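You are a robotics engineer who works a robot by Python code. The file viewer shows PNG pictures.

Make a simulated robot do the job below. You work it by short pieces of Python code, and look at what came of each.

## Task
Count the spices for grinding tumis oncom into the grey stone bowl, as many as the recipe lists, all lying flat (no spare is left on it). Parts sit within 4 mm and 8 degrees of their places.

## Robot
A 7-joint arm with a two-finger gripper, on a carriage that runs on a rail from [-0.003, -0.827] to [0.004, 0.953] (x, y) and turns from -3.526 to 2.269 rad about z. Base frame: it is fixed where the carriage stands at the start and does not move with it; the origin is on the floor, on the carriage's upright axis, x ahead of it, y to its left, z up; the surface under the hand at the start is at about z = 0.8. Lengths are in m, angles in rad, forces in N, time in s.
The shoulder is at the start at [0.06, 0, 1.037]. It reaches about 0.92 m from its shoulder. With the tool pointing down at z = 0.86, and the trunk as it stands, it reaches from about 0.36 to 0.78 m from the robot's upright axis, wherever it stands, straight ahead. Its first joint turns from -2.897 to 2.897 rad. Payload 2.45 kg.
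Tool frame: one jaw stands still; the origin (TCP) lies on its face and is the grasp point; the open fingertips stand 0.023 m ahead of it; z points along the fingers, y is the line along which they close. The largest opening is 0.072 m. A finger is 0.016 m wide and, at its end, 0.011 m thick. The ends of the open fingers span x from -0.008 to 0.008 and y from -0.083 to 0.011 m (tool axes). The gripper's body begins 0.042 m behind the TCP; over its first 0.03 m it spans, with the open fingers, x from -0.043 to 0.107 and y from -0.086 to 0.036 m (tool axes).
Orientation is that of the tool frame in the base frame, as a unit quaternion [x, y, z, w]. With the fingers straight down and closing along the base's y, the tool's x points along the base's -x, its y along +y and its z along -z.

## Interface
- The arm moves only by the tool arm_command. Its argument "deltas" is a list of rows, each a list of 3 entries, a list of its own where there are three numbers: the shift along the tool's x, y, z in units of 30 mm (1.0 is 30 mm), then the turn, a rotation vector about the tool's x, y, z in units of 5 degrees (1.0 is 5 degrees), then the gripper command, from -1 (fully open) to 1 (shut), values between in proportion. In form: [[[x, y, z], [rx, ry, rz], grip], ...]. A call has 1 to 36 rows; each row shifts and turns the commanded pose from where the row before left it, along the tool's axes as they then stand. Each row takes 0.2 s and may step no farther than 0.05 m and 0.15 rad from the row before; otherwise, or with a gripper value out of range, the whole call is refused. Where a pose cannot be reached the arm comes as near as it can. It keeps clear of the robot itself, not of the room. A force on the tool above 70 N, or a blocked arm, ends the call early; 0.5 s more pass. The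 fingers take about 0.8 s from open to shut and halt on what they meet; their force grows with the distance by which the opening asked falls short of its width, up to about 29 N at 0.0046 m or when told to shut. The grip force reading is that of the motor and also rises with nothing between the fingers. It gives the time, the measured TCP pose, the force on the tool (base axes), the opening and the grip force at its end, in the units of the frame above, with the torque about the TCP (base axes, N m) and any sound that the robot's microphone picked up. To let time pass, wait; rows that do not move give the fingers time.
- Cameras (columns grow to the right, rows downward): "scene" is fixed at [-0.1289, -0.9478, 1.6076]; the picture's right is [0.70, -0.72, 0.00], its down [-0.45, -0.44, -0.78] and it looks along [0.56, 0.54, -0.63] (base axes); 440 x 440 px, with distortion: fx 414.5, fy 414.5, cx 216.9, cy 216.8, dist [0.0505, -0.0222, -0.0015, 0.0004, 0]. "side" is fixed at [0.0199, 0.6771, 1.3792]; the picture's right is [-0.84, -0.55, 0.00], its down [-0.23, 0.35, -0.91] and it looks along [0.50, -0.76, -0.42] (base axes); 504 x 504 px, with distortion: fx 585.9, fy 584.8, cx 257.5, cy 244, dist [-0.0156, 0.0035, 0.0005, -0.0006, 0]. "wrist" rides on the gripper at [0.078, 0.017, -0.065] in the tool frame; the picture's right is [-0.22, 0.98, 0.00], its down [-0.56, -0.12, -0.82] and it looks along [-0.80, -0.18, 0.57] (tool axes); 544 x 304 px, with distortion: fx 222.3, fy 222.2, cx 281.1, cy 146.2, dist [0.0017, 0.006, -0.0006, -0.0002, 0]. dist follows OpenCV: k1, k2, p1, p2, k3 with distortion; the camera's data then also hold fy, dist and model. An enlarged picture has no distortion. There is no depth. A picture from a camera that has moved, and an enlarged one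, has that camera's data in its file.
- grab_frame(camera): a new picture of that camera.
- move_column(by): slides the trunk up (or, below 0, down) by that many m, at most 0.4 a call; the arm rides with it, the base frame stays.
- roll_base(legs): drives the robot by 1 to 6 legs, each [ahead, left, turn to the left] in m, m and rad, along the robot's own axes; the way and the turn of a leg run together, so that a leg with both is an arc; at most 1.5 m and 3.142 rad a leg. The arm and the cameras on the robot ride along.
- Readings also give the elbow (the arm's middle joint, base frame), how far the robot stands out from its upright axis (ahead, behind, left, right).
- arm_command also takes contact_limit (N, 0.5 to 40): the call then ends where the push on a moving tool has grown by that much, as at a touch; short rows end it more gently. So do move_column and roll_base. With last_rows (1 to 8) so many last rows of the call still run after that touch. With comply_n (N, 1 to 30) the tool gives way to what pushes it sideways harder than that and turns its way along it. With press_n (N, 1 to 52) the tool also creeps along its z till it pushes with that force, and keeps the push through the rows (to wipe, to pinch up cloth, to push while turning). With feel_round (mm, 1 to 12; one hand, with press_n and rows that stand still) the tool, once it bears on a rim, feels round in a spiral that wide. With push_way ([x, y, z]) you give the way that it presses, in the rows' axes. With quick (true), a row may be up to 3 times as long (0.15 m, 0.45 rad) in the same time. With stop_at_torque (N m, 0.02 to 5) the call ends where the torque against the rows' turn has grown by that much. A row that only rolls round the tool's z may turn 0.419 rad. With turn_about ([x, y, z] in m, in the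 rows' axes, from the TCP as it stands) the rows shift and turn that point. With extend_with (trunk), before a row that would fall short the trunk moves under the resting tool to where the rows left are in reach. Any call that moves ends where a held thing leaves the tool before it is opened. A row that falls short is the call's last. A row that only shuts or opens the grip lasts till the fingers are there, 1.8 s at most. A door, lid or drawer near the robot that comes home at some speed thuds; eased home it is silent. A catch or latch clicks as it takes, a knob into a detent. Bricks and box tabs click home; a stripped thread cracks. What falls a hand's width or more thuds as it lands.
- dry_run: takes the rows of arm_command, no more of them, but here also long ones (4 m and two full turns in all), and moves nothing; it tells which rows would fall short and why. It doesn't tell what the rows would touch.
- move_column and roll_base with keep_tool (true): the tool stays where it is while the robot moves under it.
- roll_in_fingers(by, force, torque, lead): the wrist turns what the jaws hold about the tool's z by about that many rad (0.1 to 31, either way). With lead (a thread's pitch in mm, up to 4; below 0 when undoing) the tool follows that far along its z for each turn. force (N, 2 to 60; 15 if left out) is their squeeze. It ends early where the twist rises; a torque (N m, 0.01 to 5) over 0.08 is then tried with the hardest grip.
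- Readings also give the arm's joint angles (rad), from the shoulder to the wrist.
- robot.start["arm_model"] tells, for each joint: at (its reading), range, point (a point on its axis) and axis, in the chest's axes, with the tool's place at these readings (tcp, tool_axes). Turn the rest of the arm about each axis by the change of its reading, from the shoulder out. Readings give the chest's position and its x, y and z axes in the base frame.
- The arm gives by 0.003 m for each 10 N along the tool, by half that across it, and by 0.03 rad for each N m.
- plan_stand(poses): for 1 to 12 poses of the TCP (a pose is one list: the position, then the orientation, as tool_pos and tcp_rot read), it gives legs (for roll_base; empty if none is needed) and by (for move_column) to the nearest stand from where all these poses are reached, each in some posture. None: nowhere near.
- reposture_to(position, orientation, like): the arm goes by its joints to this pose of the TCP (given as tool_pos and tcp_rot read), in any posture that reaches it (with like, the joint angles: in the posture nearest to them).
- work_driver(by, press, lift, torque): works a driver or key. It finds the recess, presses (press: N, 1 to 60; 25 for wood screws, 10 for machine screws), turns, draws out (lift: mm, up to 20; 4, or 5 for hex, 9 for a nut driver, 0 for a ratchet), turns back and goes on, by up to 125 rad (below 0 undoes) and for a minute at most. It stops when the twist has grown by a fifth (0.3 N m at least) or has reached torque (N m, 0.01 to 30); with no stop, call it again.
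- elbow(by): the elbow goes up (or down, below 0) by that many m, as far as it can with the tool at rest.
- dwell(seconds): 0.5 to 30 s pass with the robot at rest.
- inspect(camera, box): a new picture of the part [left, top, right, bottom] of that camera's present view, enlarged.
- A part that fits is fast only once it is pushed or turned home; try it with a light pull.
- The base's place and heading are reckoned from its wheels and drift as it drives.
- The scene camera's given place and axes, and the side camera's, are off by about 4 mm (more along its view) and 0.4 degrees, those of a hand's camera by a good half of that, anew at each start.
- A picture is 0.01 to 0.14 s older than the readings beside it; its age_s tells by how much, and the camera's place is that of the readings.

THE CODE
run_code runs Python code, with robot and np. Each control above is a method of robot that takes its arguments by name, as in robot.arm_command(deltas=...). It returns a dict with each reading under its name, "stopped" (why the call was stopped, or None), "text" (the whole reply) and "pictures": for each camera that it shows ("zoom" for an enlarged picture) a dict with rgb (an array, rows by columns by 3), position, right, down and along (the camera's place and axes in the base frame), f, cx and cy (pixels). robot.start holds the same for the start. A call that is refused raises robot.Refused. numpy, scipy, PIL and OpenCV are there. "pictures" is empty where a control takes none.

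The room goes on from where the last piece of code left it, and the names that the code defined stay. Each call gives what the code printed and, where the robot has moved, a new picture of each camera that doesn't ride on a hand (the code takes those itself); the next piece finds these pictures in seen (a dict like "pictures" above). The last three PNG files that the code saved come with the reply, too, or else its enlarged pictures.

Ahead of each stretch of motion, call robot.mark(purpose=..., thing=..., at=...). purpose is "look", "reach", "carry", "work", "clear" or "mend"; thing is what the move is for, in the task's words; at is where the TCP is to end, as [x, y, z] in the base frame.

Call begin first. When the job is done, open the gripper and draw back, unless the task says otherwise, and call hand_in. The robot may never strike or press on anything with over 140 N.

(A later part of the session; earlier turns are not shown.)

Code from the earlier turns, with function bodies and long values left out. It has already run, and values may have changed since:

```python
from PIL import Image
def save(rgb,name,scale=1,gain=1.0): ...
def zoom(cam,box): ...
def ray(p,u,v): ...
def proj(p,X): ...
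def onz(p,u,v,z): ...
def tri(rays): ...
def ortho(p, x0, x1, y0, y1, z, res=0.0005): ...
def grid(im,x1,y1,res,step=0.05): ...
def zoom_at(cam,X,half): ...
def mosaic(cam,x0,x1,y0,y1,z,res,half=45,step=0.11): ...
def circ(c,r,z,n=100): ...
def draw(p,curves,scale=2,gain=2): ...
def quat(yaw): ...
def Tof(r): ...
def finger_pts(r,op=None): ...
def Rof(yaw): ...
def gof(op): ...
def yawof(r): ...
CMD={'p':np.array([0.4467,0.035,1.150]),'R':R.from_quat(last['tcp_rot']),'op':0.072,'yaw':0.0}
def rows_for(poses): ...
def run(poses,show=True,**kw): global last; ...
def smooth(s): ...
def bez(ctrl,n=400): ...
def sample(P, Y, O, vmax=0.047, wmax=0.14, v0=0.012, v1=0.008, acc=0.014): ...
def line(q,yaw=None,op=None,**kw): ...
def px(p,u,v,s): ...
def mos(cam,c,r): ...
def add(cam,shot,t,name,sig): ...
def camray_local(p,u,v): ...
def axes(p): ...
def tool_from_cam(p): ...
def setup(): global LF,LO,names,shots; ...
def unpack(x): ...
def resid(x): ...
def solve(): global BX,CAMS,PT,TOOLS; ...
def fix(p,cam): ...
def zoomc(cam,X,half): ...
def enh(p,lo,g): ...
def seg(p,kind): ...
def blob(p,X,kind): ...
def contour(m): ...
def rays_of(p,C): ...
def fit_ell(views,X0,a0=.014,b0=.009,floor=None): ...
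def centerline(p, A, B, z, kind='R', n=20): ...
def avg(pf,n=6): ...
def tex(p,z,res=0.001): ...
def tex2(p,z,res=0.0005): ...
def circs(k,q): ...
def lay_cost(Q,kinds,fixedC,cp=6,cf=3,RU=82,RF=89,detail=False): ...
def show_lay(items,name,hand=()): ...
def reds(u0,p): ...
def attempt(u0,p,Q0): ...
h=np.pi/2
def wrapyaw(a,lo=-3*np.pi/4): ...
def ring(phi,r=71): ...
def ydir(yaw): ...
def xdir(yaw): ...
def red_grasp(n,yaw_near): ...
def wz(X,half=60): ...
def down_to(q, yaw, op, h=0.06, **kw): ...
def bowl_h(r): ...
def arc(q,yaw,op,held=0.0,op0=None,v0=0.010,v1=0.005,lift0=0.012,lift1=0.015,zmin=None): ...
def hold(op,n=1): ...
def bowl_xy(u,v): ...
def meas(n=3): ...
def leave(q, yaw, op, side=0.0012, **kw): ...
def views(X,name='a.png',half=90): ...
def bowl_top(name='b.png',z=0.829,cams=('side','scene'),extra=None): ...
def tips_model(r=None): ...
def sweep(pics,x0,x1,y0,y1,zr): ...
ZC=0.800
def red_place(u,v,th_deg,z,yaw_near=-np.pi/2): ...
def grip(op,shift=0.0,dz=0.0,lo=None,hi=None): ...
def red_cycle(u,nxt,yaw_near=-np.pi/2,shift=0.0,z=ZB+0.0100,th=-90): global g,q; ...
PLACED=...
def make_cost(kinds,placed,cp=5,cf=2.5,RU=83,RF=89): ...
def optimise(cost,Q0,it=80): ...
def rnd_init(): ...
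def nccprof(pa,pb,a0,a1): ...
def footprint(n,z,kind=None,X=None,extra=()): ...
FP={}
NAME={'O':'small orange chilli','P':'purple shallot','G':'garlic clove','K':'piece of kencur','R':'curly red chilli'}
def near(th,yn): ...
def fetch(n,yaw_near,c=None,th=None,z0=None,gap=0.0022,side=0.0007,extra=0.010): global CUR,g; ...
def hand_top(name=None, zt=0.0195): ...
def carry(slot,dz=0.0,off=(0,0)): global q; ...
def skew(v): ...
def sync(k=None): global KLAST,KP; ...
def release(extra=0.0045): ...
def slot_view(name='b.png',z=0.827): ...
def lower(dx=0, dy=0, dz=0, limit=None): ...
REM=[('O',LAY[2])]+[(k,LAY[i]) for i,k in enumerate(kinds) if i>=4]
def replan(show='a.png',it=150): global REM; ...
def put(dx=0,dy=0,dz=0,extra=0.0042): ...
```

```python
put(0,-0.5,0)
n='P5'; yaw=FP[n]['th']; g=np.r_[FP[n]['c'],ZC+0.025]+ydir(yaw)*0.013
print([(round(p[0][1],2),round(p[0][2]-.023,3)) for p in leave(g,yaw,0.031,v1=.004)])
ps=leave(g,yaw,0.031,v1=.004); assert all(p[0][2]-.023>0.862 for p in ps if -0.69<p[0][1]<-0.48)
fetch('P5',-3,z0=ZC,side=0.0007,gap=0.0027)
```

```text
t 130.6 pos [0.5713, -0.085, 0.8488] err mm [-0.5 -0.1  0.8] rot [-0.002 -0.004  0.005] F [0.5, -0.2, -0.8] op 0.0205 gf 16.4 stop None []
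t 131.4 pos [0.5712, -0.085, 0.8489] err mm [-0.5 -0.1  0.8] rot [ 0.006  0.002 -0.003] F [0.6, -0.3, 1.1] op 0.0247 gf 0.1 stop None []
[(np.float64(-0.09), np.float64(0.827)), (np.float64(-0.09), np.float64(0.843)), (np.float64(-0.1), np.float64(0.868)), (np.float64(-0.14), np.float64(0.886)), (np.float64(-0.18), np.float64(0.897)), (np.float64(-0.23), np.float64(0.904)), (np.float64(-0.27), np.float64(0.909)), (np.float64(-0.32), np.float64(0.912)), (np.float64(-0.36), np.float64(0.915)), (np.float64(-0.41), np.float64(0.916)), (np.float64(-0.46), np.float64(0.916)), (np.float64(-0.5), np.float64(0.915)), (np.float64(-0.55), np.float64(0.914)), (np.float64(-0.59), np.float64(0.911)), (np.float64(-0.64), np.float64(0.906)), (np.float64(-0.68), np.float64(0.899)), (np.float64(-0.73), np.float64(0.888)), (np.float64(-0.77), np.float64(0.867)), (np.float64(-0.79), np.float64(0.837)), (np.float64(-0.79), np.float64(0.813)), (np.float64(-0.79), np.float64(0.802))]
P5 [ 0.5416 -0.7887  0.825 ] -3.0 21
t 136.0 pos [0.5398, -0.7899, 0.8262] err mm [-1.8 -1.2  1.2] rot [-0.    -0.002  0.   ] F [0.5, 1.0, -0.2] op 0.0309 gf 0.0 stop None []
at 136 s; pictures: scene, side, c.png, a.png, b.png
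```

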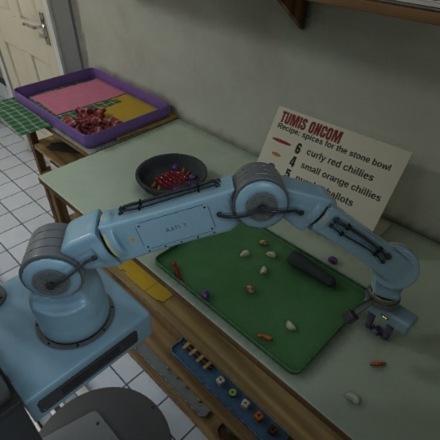

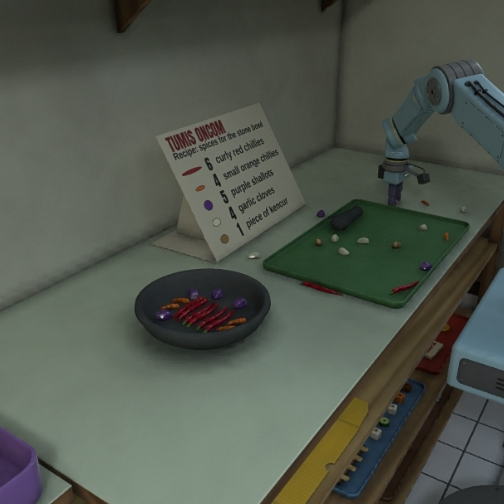

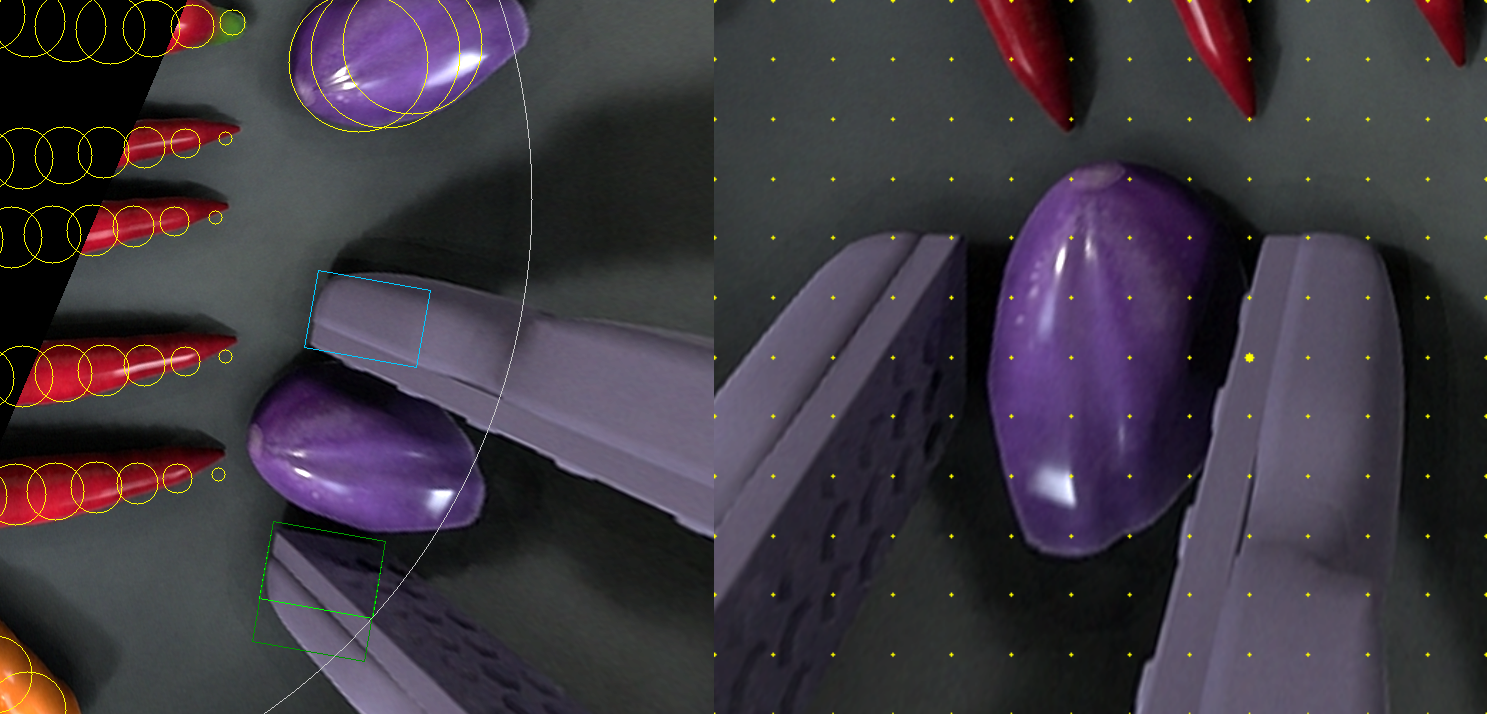

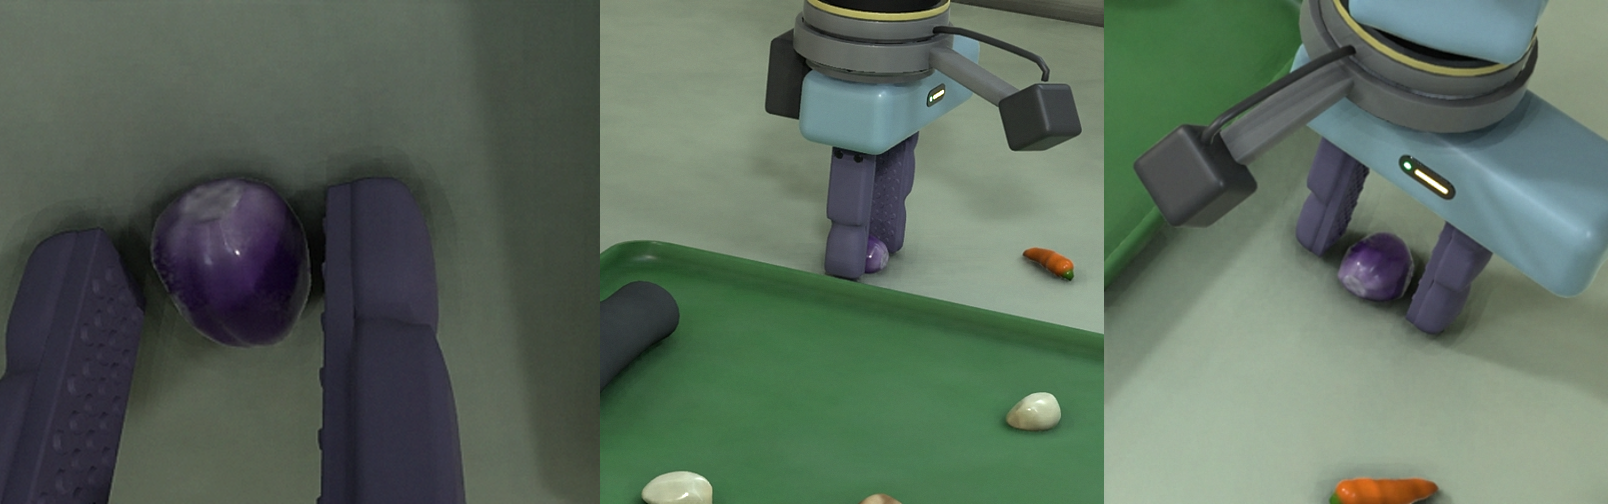

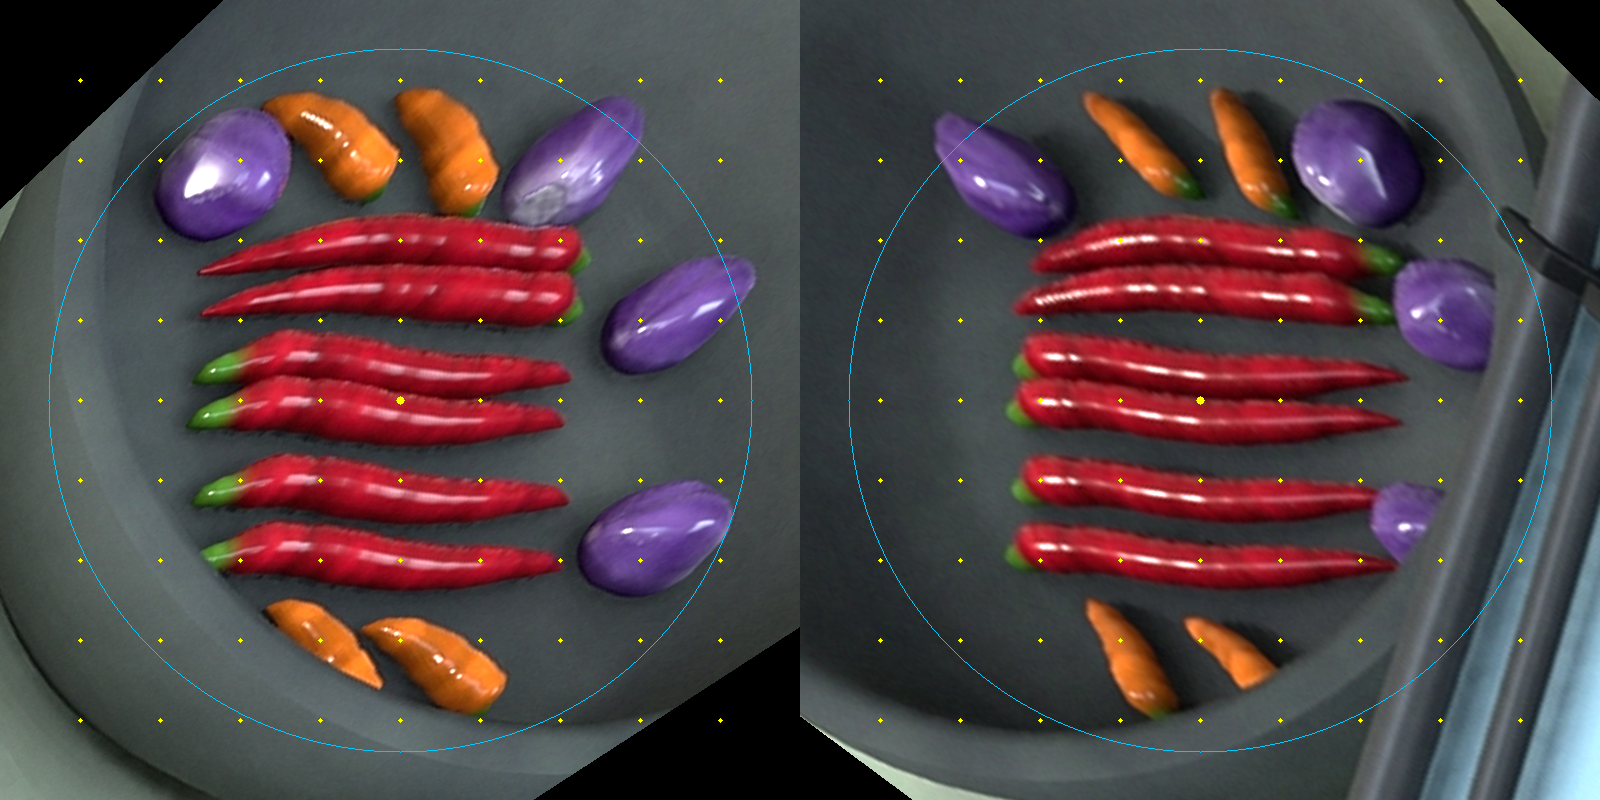

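```python
PLACED[13]=('P',np.array([-34.5,-62.5,np.radians(-100)]))
robot.mark(purpose='reach',thing=NAME['P'],at=list(map(float,CMD['p'])))
grip(0.0182,-0.0022,-0.0005); sync()
replan(None)
carry(REM[0][1],dz=0.010); slot_view()
```

```text
t 136.8 pos [0.5415, -0.7916, 0.8243] err mm [ 1.  -0.3 -0.8] rot [ 0.     0.    -0.002] F [0.2, 0.2, 0.4] op 0.0209 gf 15.5 stop None []
37.0
[[ 7.7  4.5  3.5  4.1  2.4  5. ]
 [ 9.1  1.8  1.4  1.9  1.8  1.3]
 [83.7 80.4 86.9 83.8 84.1 75.9]
 [87.8 89.7 86.1 89.2 90.2 88. ]]
[[   4.   31.  -57.  -29.  -57.   -7.]
 [  70.   62.   46.   64.  -42.  -65.]
 [-114.  -54.  -48.  -94.    5.  -41.]]
t 141.5 pos [0.6091, 0.0459, 0.857] err mm [ 1.1  1.3 -1. ] rot [0.    0.    0.001] F [-0.4, -0.9, 0.1] op 0.0204 gf 14.7 stop None []
(array([ 1.4,  1.4, -0.6]), array([ 0.8,  0.6, -0.4, -0.3, -0.1, -0.6]))
at 142 s; pictures: scene, side, c.png, b.png
```

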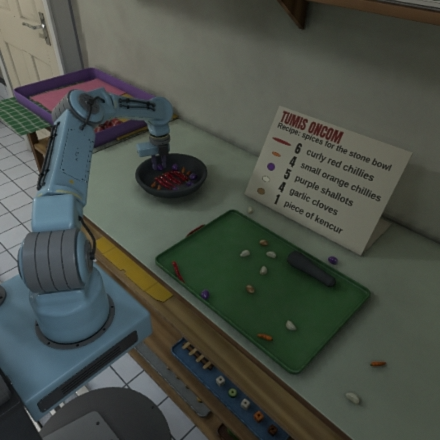

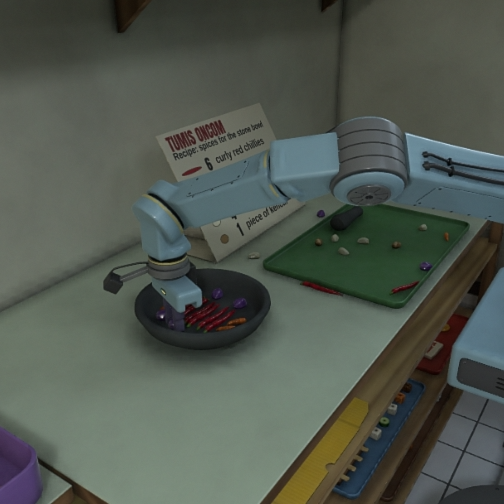

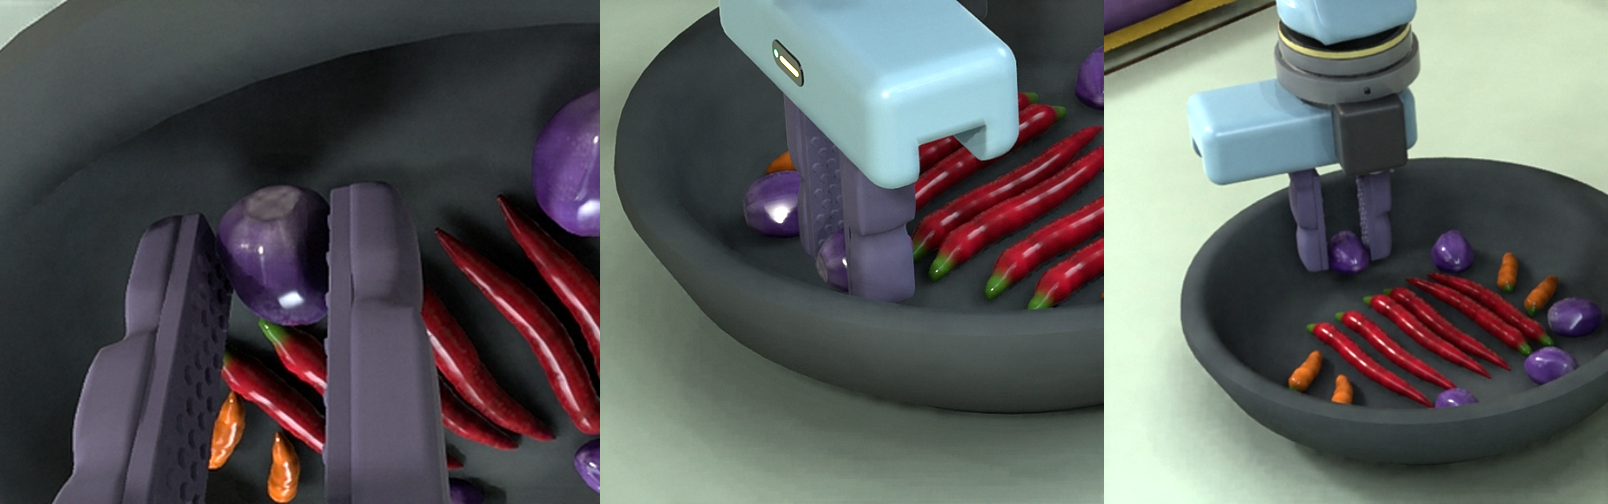

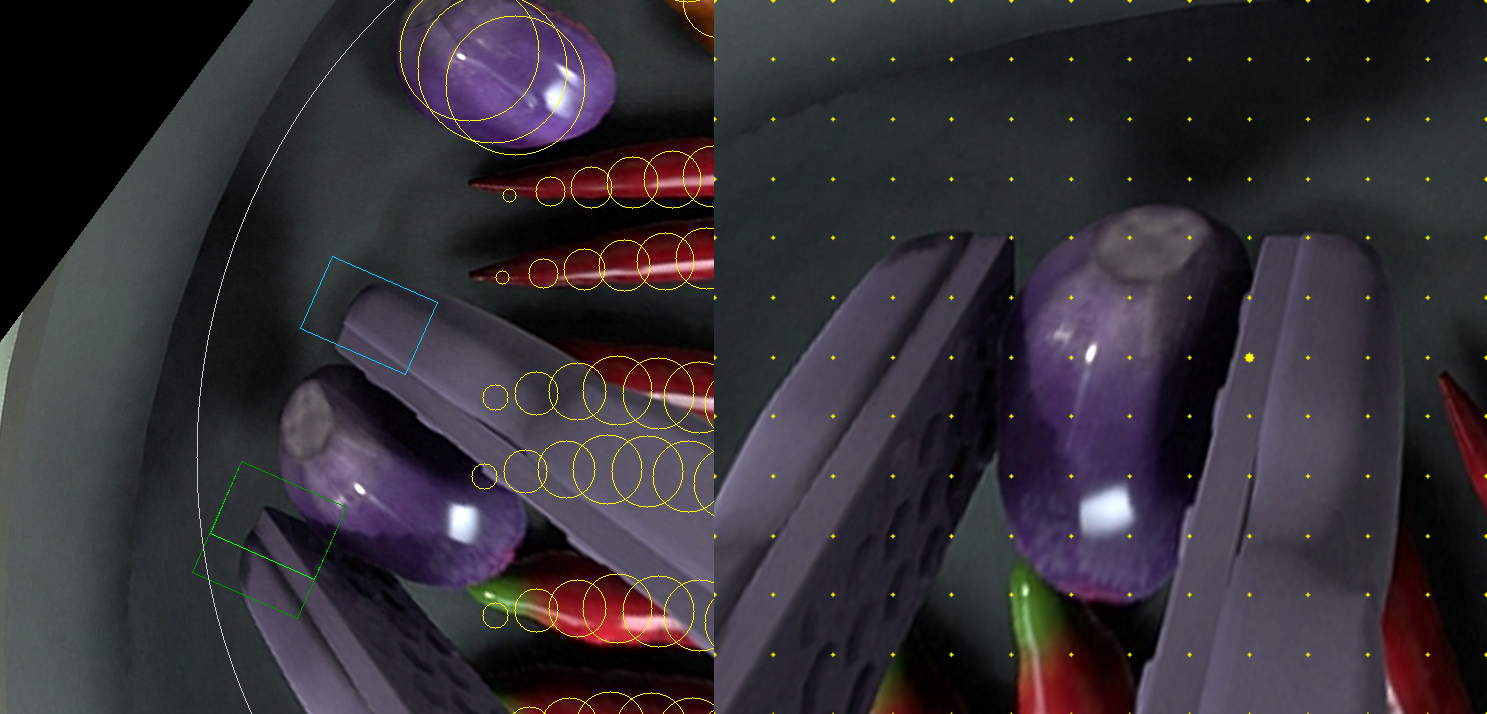

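```python
put(0,0.5,0)
PLACED[-1][1][1]-=1
fetch('G2',-73,side=0.0007,gap=0.0027); A=hand_top(); 
im=np.array(Image.open('a.png')); save(np.hstack([im,np.pad(A,((0,504-A.shape[0]),(0,0),(0,0)))]),'a.png')
```

```text
t 142.5 pos [0.6077, 0.0456, 0.8483] err mm [-0.3  0.5  0.3] rot [ 0.003 -0.001  0.001] F [0.6, -0.5, 0.4] op 0.0204 gf 14.9 stop None []
t 143.1 pos [0.6077, 0.0455, 0.8483] err mm [-0.2  0.4  0.3] rot [ 0.003 -0.001  0.001] F [-0.3, 0.2, -0.1] op 0.0243 gf 0.1 stop None []
G2 [ 0.5716 -0.4753  0.8296] -73.0 16
t 146.8 pos [0.5714, -0.4749, 0.8303] err mm [-0.2  0.4  0.7] rot [-0.001 -0.002 -0.002] F [0.0, -1.3, -0.6] op 0.0276 gf 0.0 stop None []
at 147 s; pictures: scene, side, c.png, b.png
```

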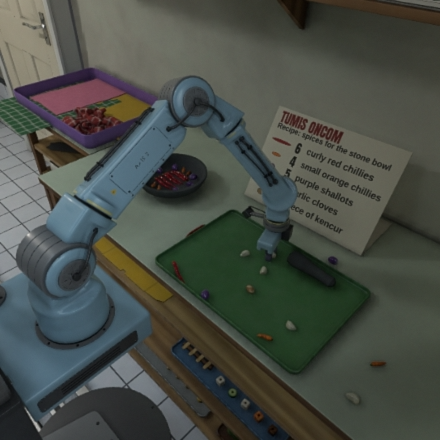

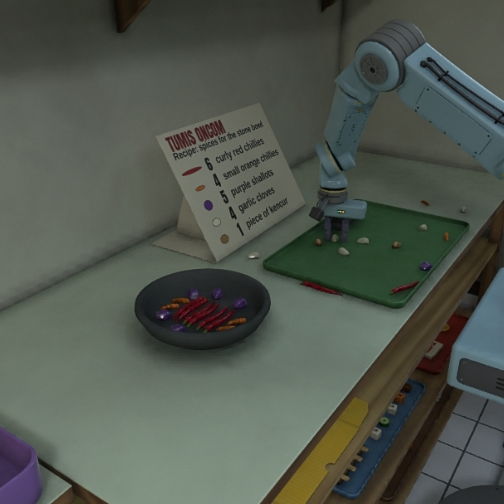

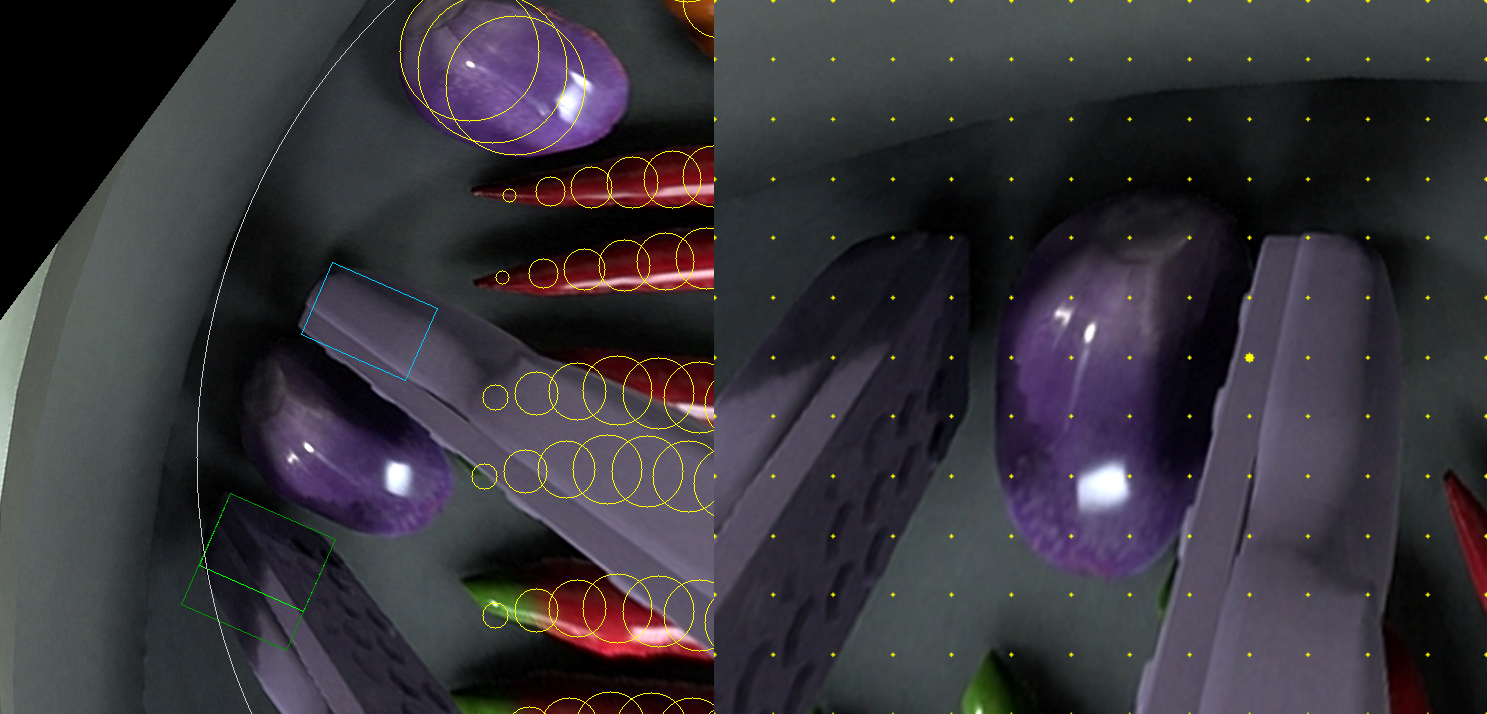

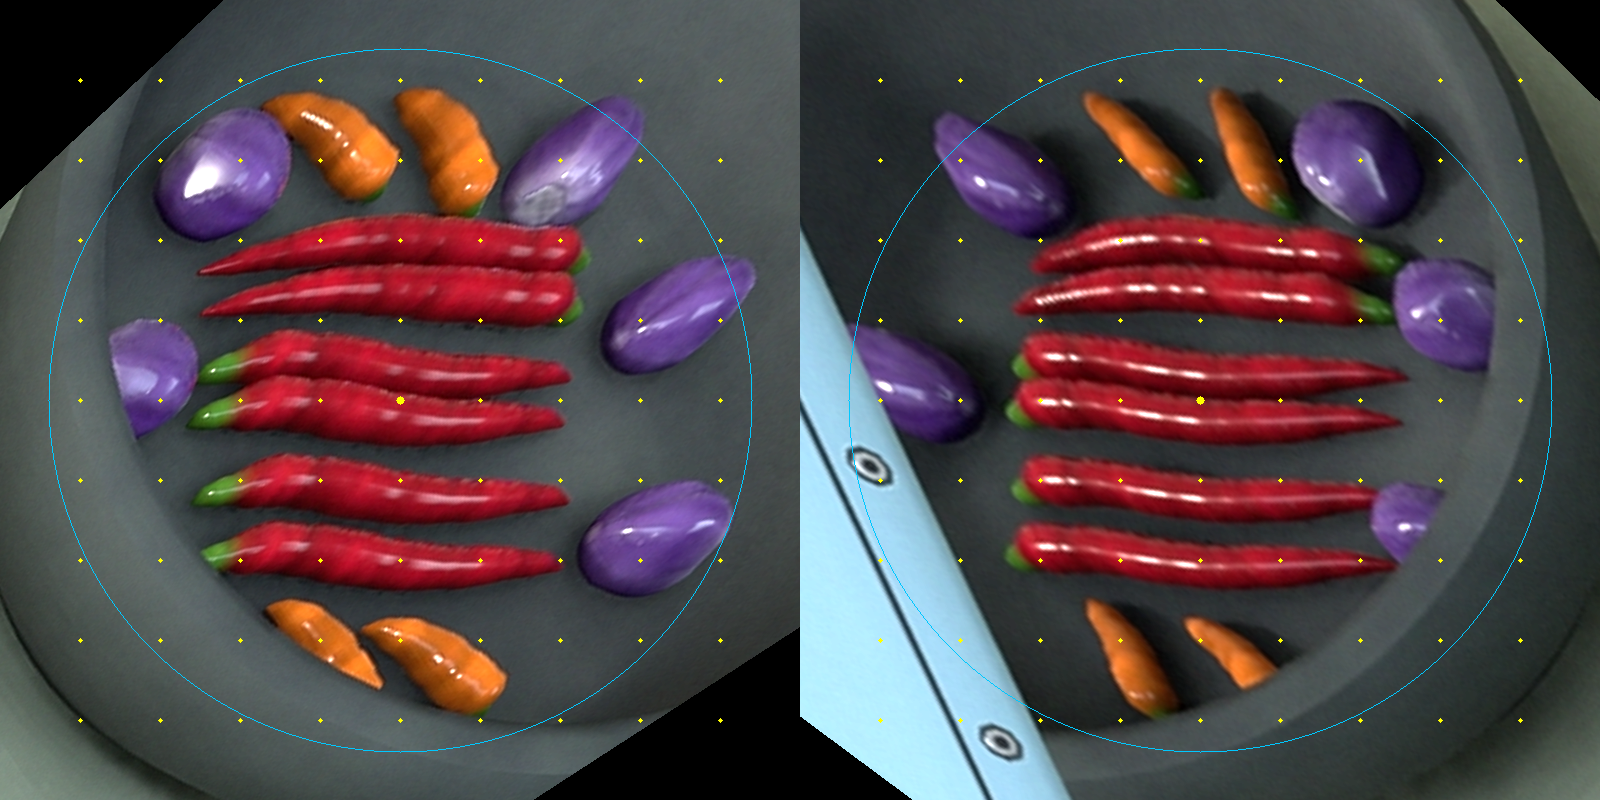

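```python
PLACED[14]=('P',np.array([3.5,69,np.radians(-112)]))
PLACED[0][1][1]+=1; PLACED[1][1][1]+=1
replan('b.png')
_=views(g-[0,0,.02]-ydir(CMD['yaw'])*0.01,'a.png',half=70); hand_top('c.png');
```

```text
41.6
[[ 4.2  3.6  3.9  2.4  5. ]
 [ 1.1  1.4  1.9  1.8  1.3]
 [80.6 86.9 83.9 84.1 75.9]
 [90.1 86.2 89.2 90.2 88. ]]
[[ 30. -57. -30. -57.  -7.]
 [ 63.  46.  64. -42. -65.]
 [-52. -48. -94.   5. -41.]]
at 147 s; pictures: b.png, a.png, c.png
```

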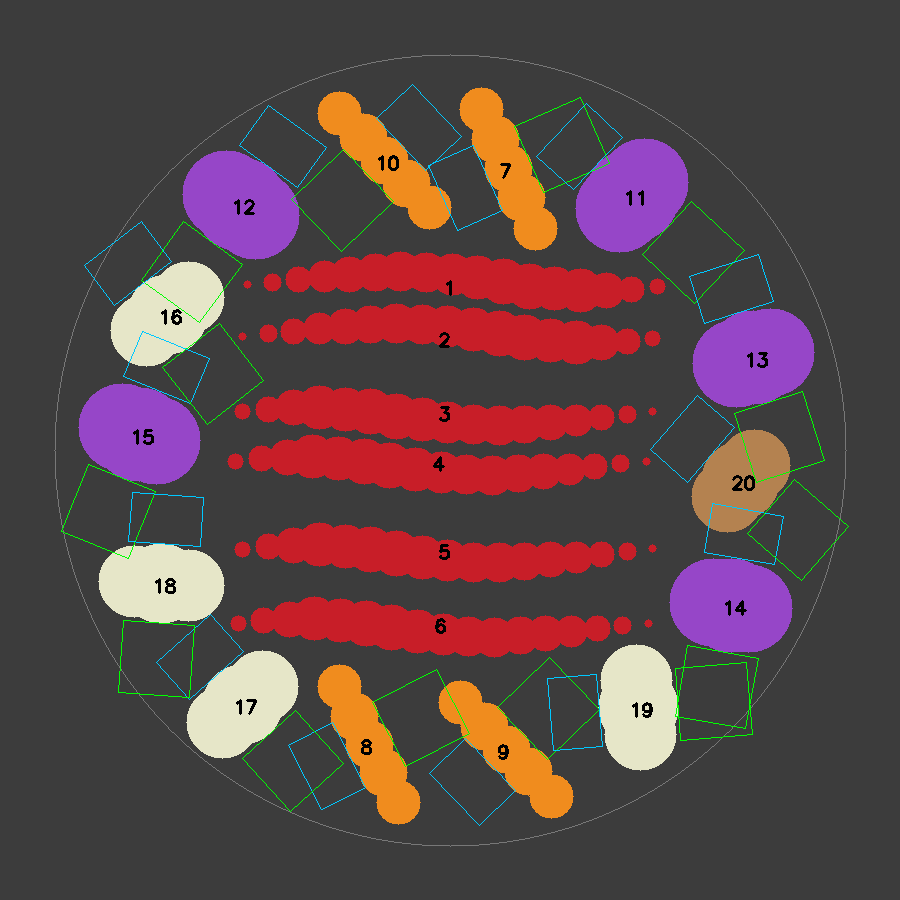

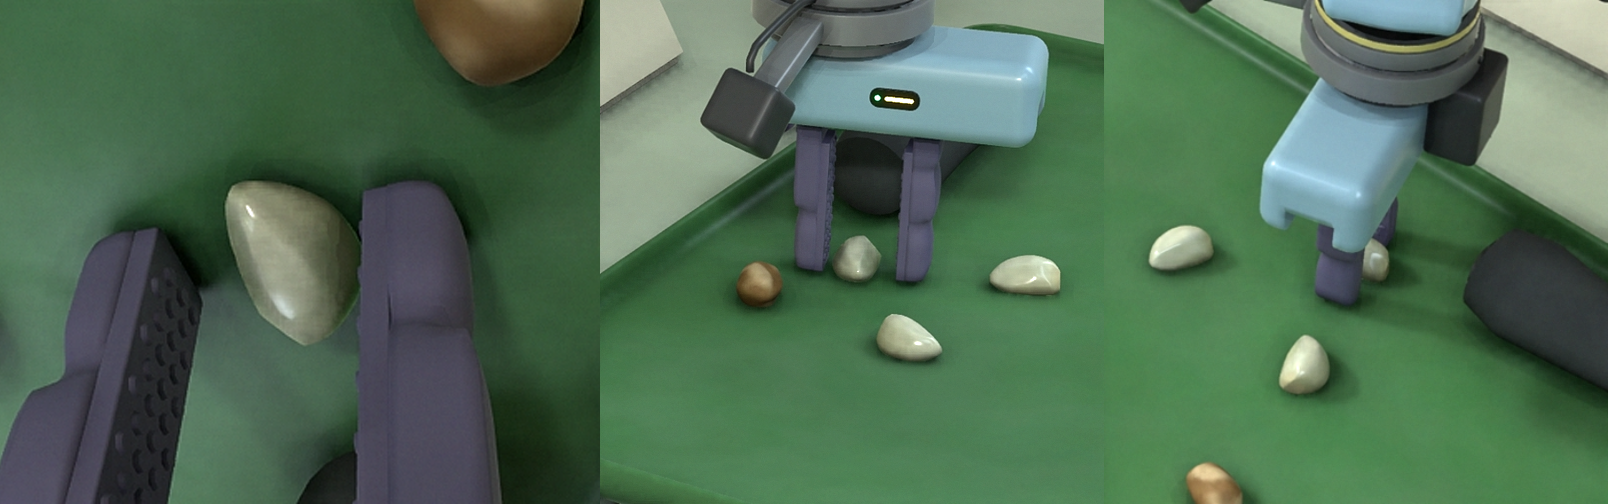

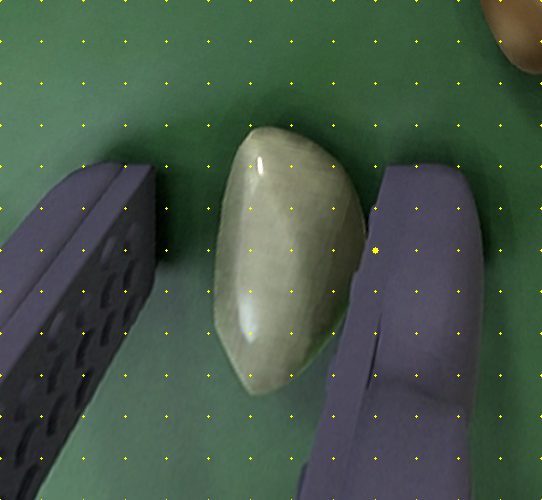

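```python
robot.mark(purpose='reach',thing=NAME['G'],at=list(map(float,CMD['p'])))
grip(0.0146,0,0); sync(); hand_top('a.png')
carry(REM[0][1],dz=0.014); slot_view()
```

```text
t 147.5 pos [0.5714, -0.4749, 0.8303] err mm [-0.2  0.2  0.2] rot [-0.001 -0.002 -0.002] F [0.2, -0.5, -0.2] op 0.0168 gf 15.2 stop None []
t 151.0 pos [0.6311, 0.0476, 0.8633] err mm [-0.2  0.1  1.7] rot [ 0.001  0.002 -0.001] F [-0.6, -0.4, 0.5] op 0.0168 gf 15.2 stop None []
(array([-0. , -0.1,  1.3]), array([-0. , -0. ,  0.7,  0.6,  0.3,  0.1]))
at 151 s; pictures: scene, side, a.png, c.png, b.png
```

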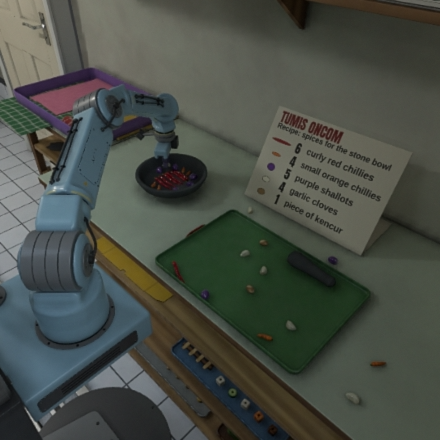

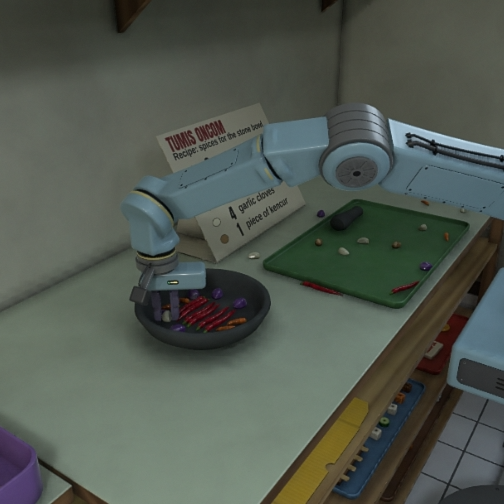

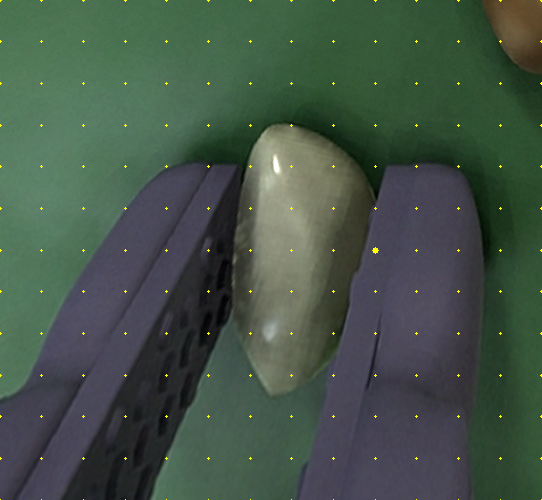

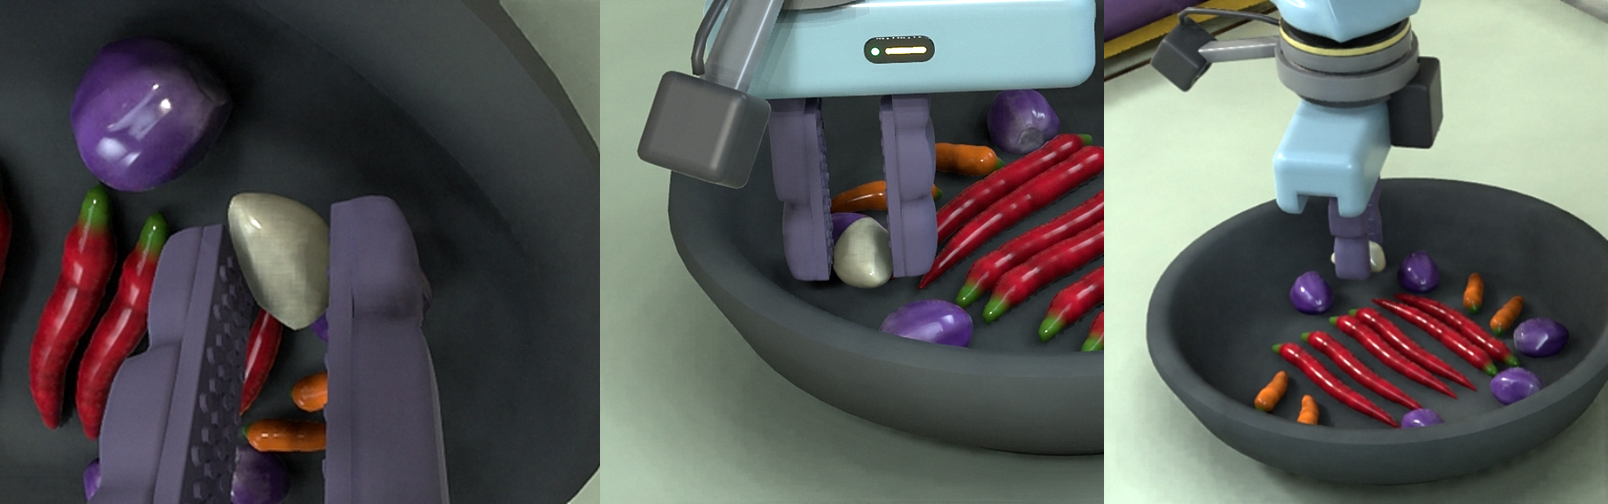

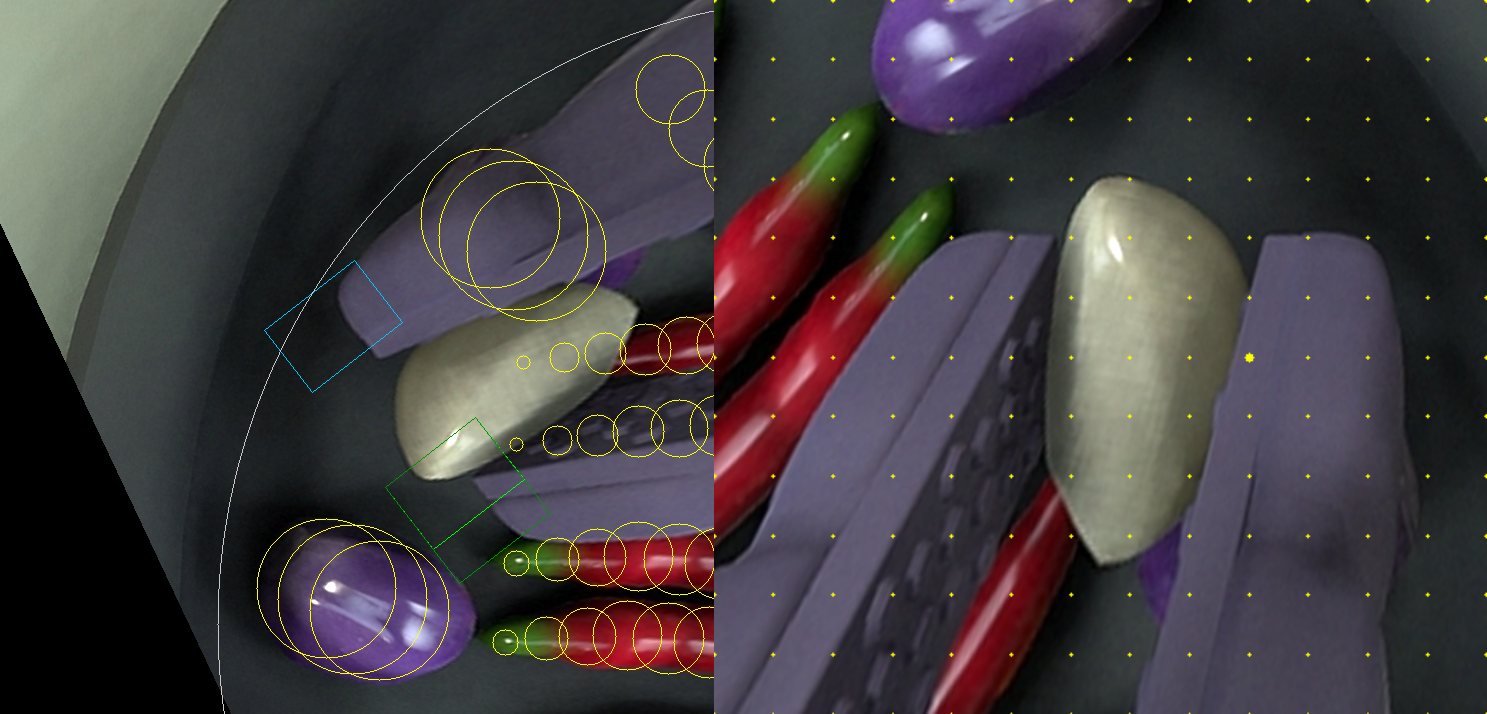

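```python
put(0.3,-0.3,1.0,extra=0.0036)
fetch('G1',-20,side=0.0005,gap=0.0027); A=hand_top()
im=np.array(Image.open('a.png')); save(np.hstack([im,np.pad(A,((0,504-A.shape[0]),(0,0),(0,0)))]),'d.png')
```

```text
t 152.0 pos [0.6322, 0.0466, 0.8474] err mm [ 0.6 -0.6 -1.2] rot [0.001 0.002 0.001] F [-0.9, -0.3, 0.4] op 0.0168 gf 15.0 stop None []
t 152.6 pos [0.6322, 0.0468, 0.8474] err mm [ 0.6 -0.4 -1.1] rot [0.001 0.002 0.001] F [0.4, -0.7, -0.2] op 0.0208 gf 0.2 stop None []
G1 [ 0.5166 -0.4129  0.8296] -20.0 15
t 156.0 pos [0.5163, -0.4147, 0.8295] err mm [-0.3 -1.8 -0.1] rot [ 0.002 -0.     0.002] F [-0.4, -0.1, -0.4] op 0.0275 gf 0.0 stop None []
at 156 s; pictures: scene, side, c.png, a.png, b.png
```

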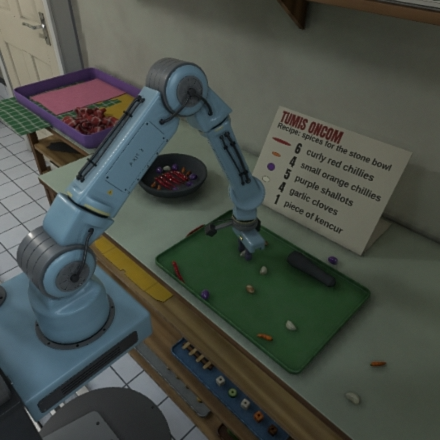

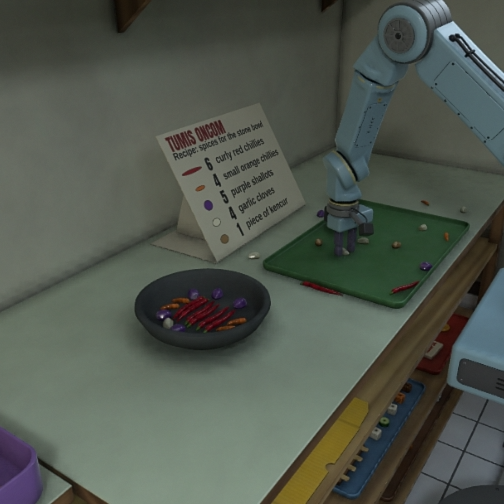

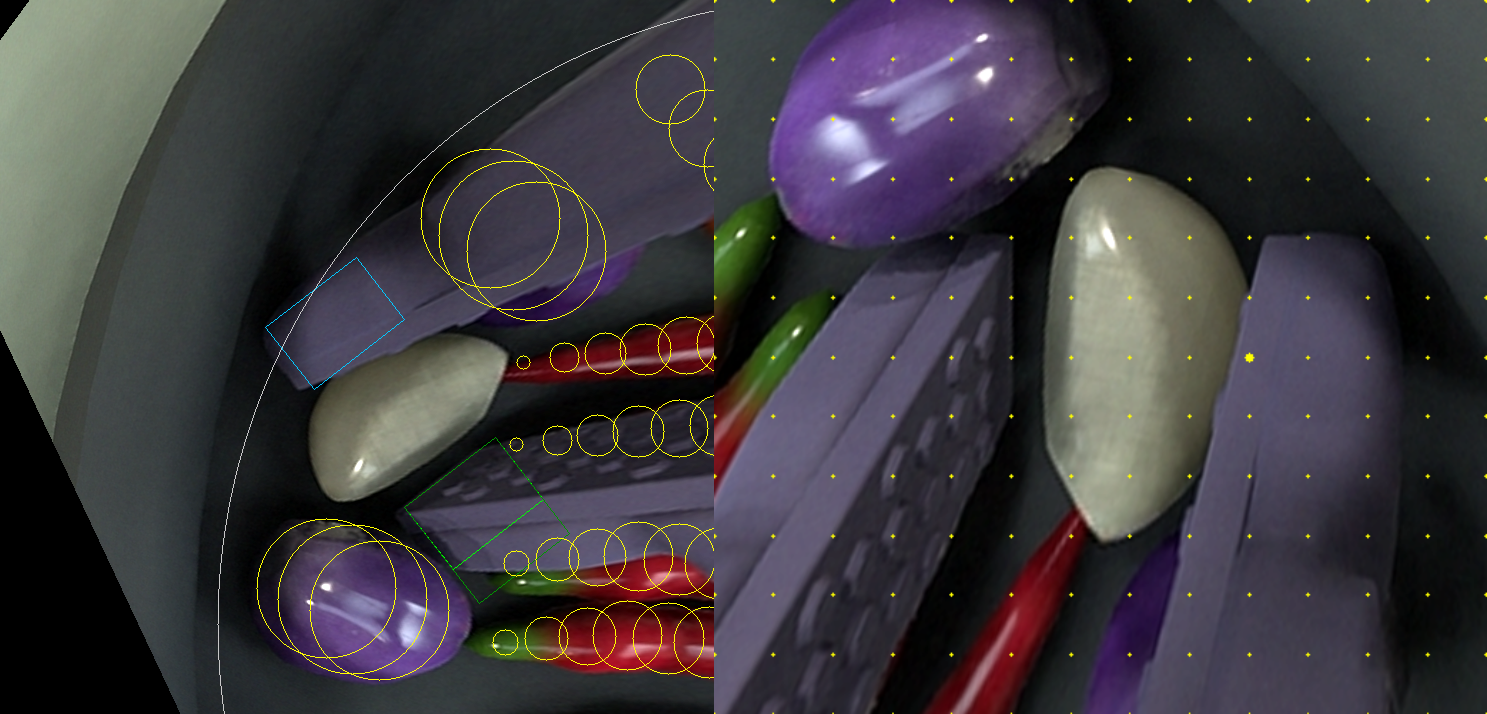

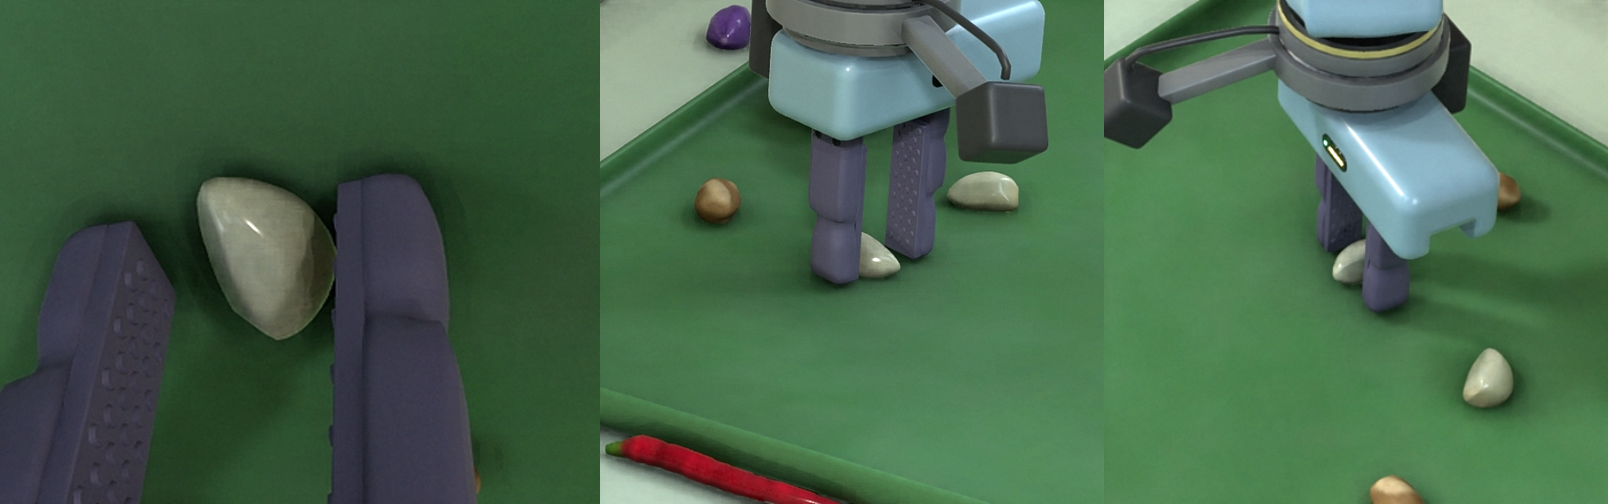

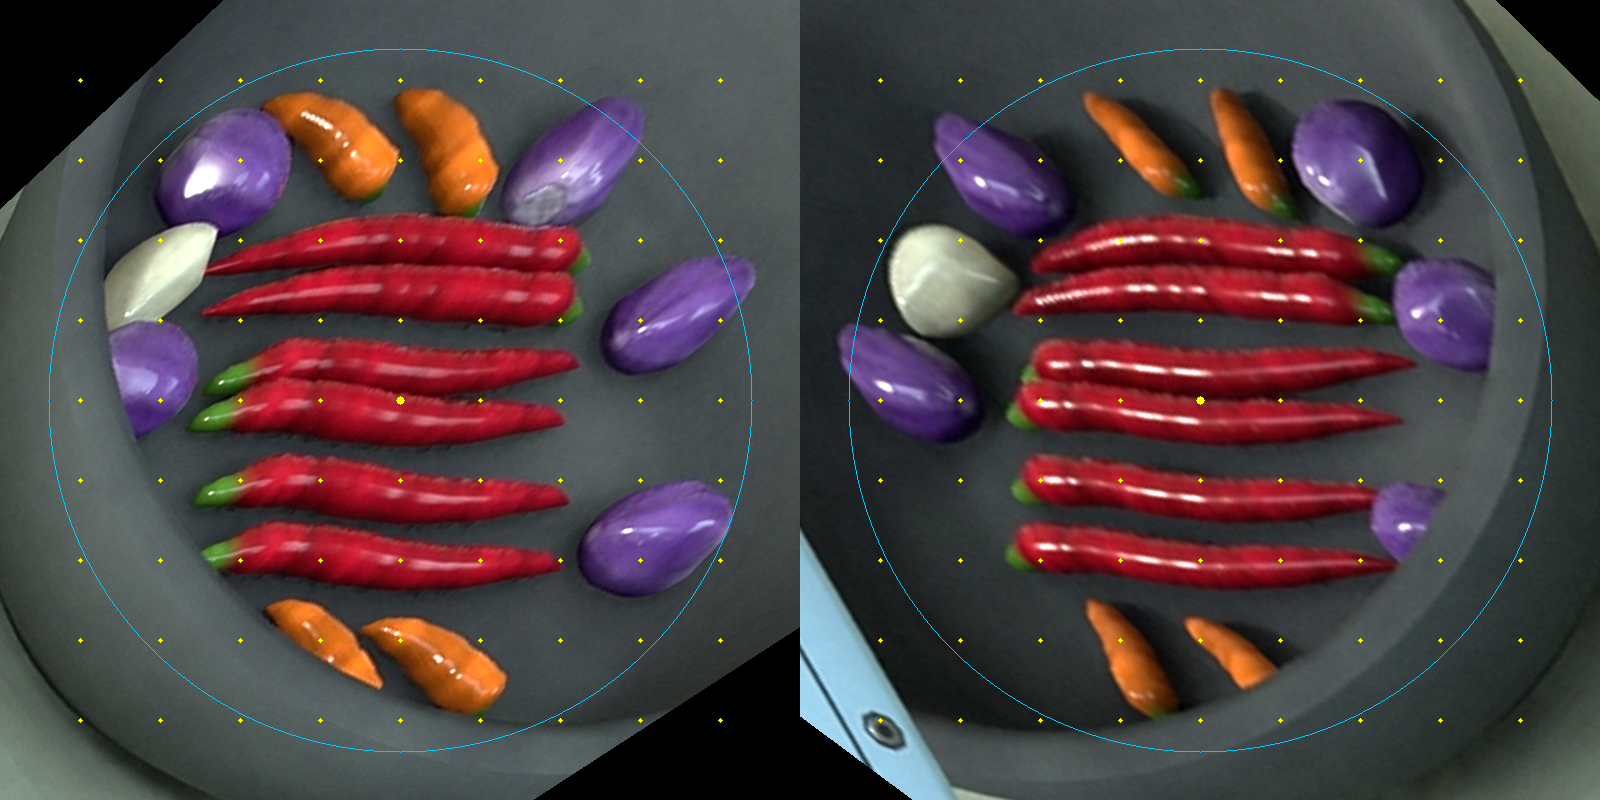

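```python
PLACED[2]=('R',np.array([9.3,-1.5,-h+np.radians(4)]))
robot.mark(purpose='reach',thing=NAME['G'],at=list(map(float,CMD['p'])))
grip(0.0146,0,0); sync()
replan(None)
carry(REM[0][1],dz=0.010); slot_view()
```

```text
t 156.7 pos [0.5161, -0.4148, 0.8298] err mm [-0.3 -1.6  0.3] rot [ 0.002 -0.002  0.002] F [-0.1, 0.6, -0.4] op 0.0169 gf 13.5 stop None []
34.8
[[ 3.6  3.9  2.4  5. ]
 [ 1.4  1.9  1.8  1.3]
 [86.9 83.9 84.1 75.9]
 [86.2 89.2 90.2 88. ]]
[[-57. -30. -57.  -7.]
 [ 46.  64. -42. -65.]
 [-48. -94.   5. -41.]]
t 159.9 pos [0.5436, 0.032, 0.8572] err mm [-0.5  0.7 -0.4] rot [-0.002 -0.004  0.003] F [-0.1, -0.4, 0.6] op 0.0169 gf 12.9 stop None []
(array([-0.2,  0.4,  0. ]), array([-0.1,  0.2,  0. ,  0. , -0.5,  0.2]))
at 160 s; pictures: scene, side, c.png, b.png
```

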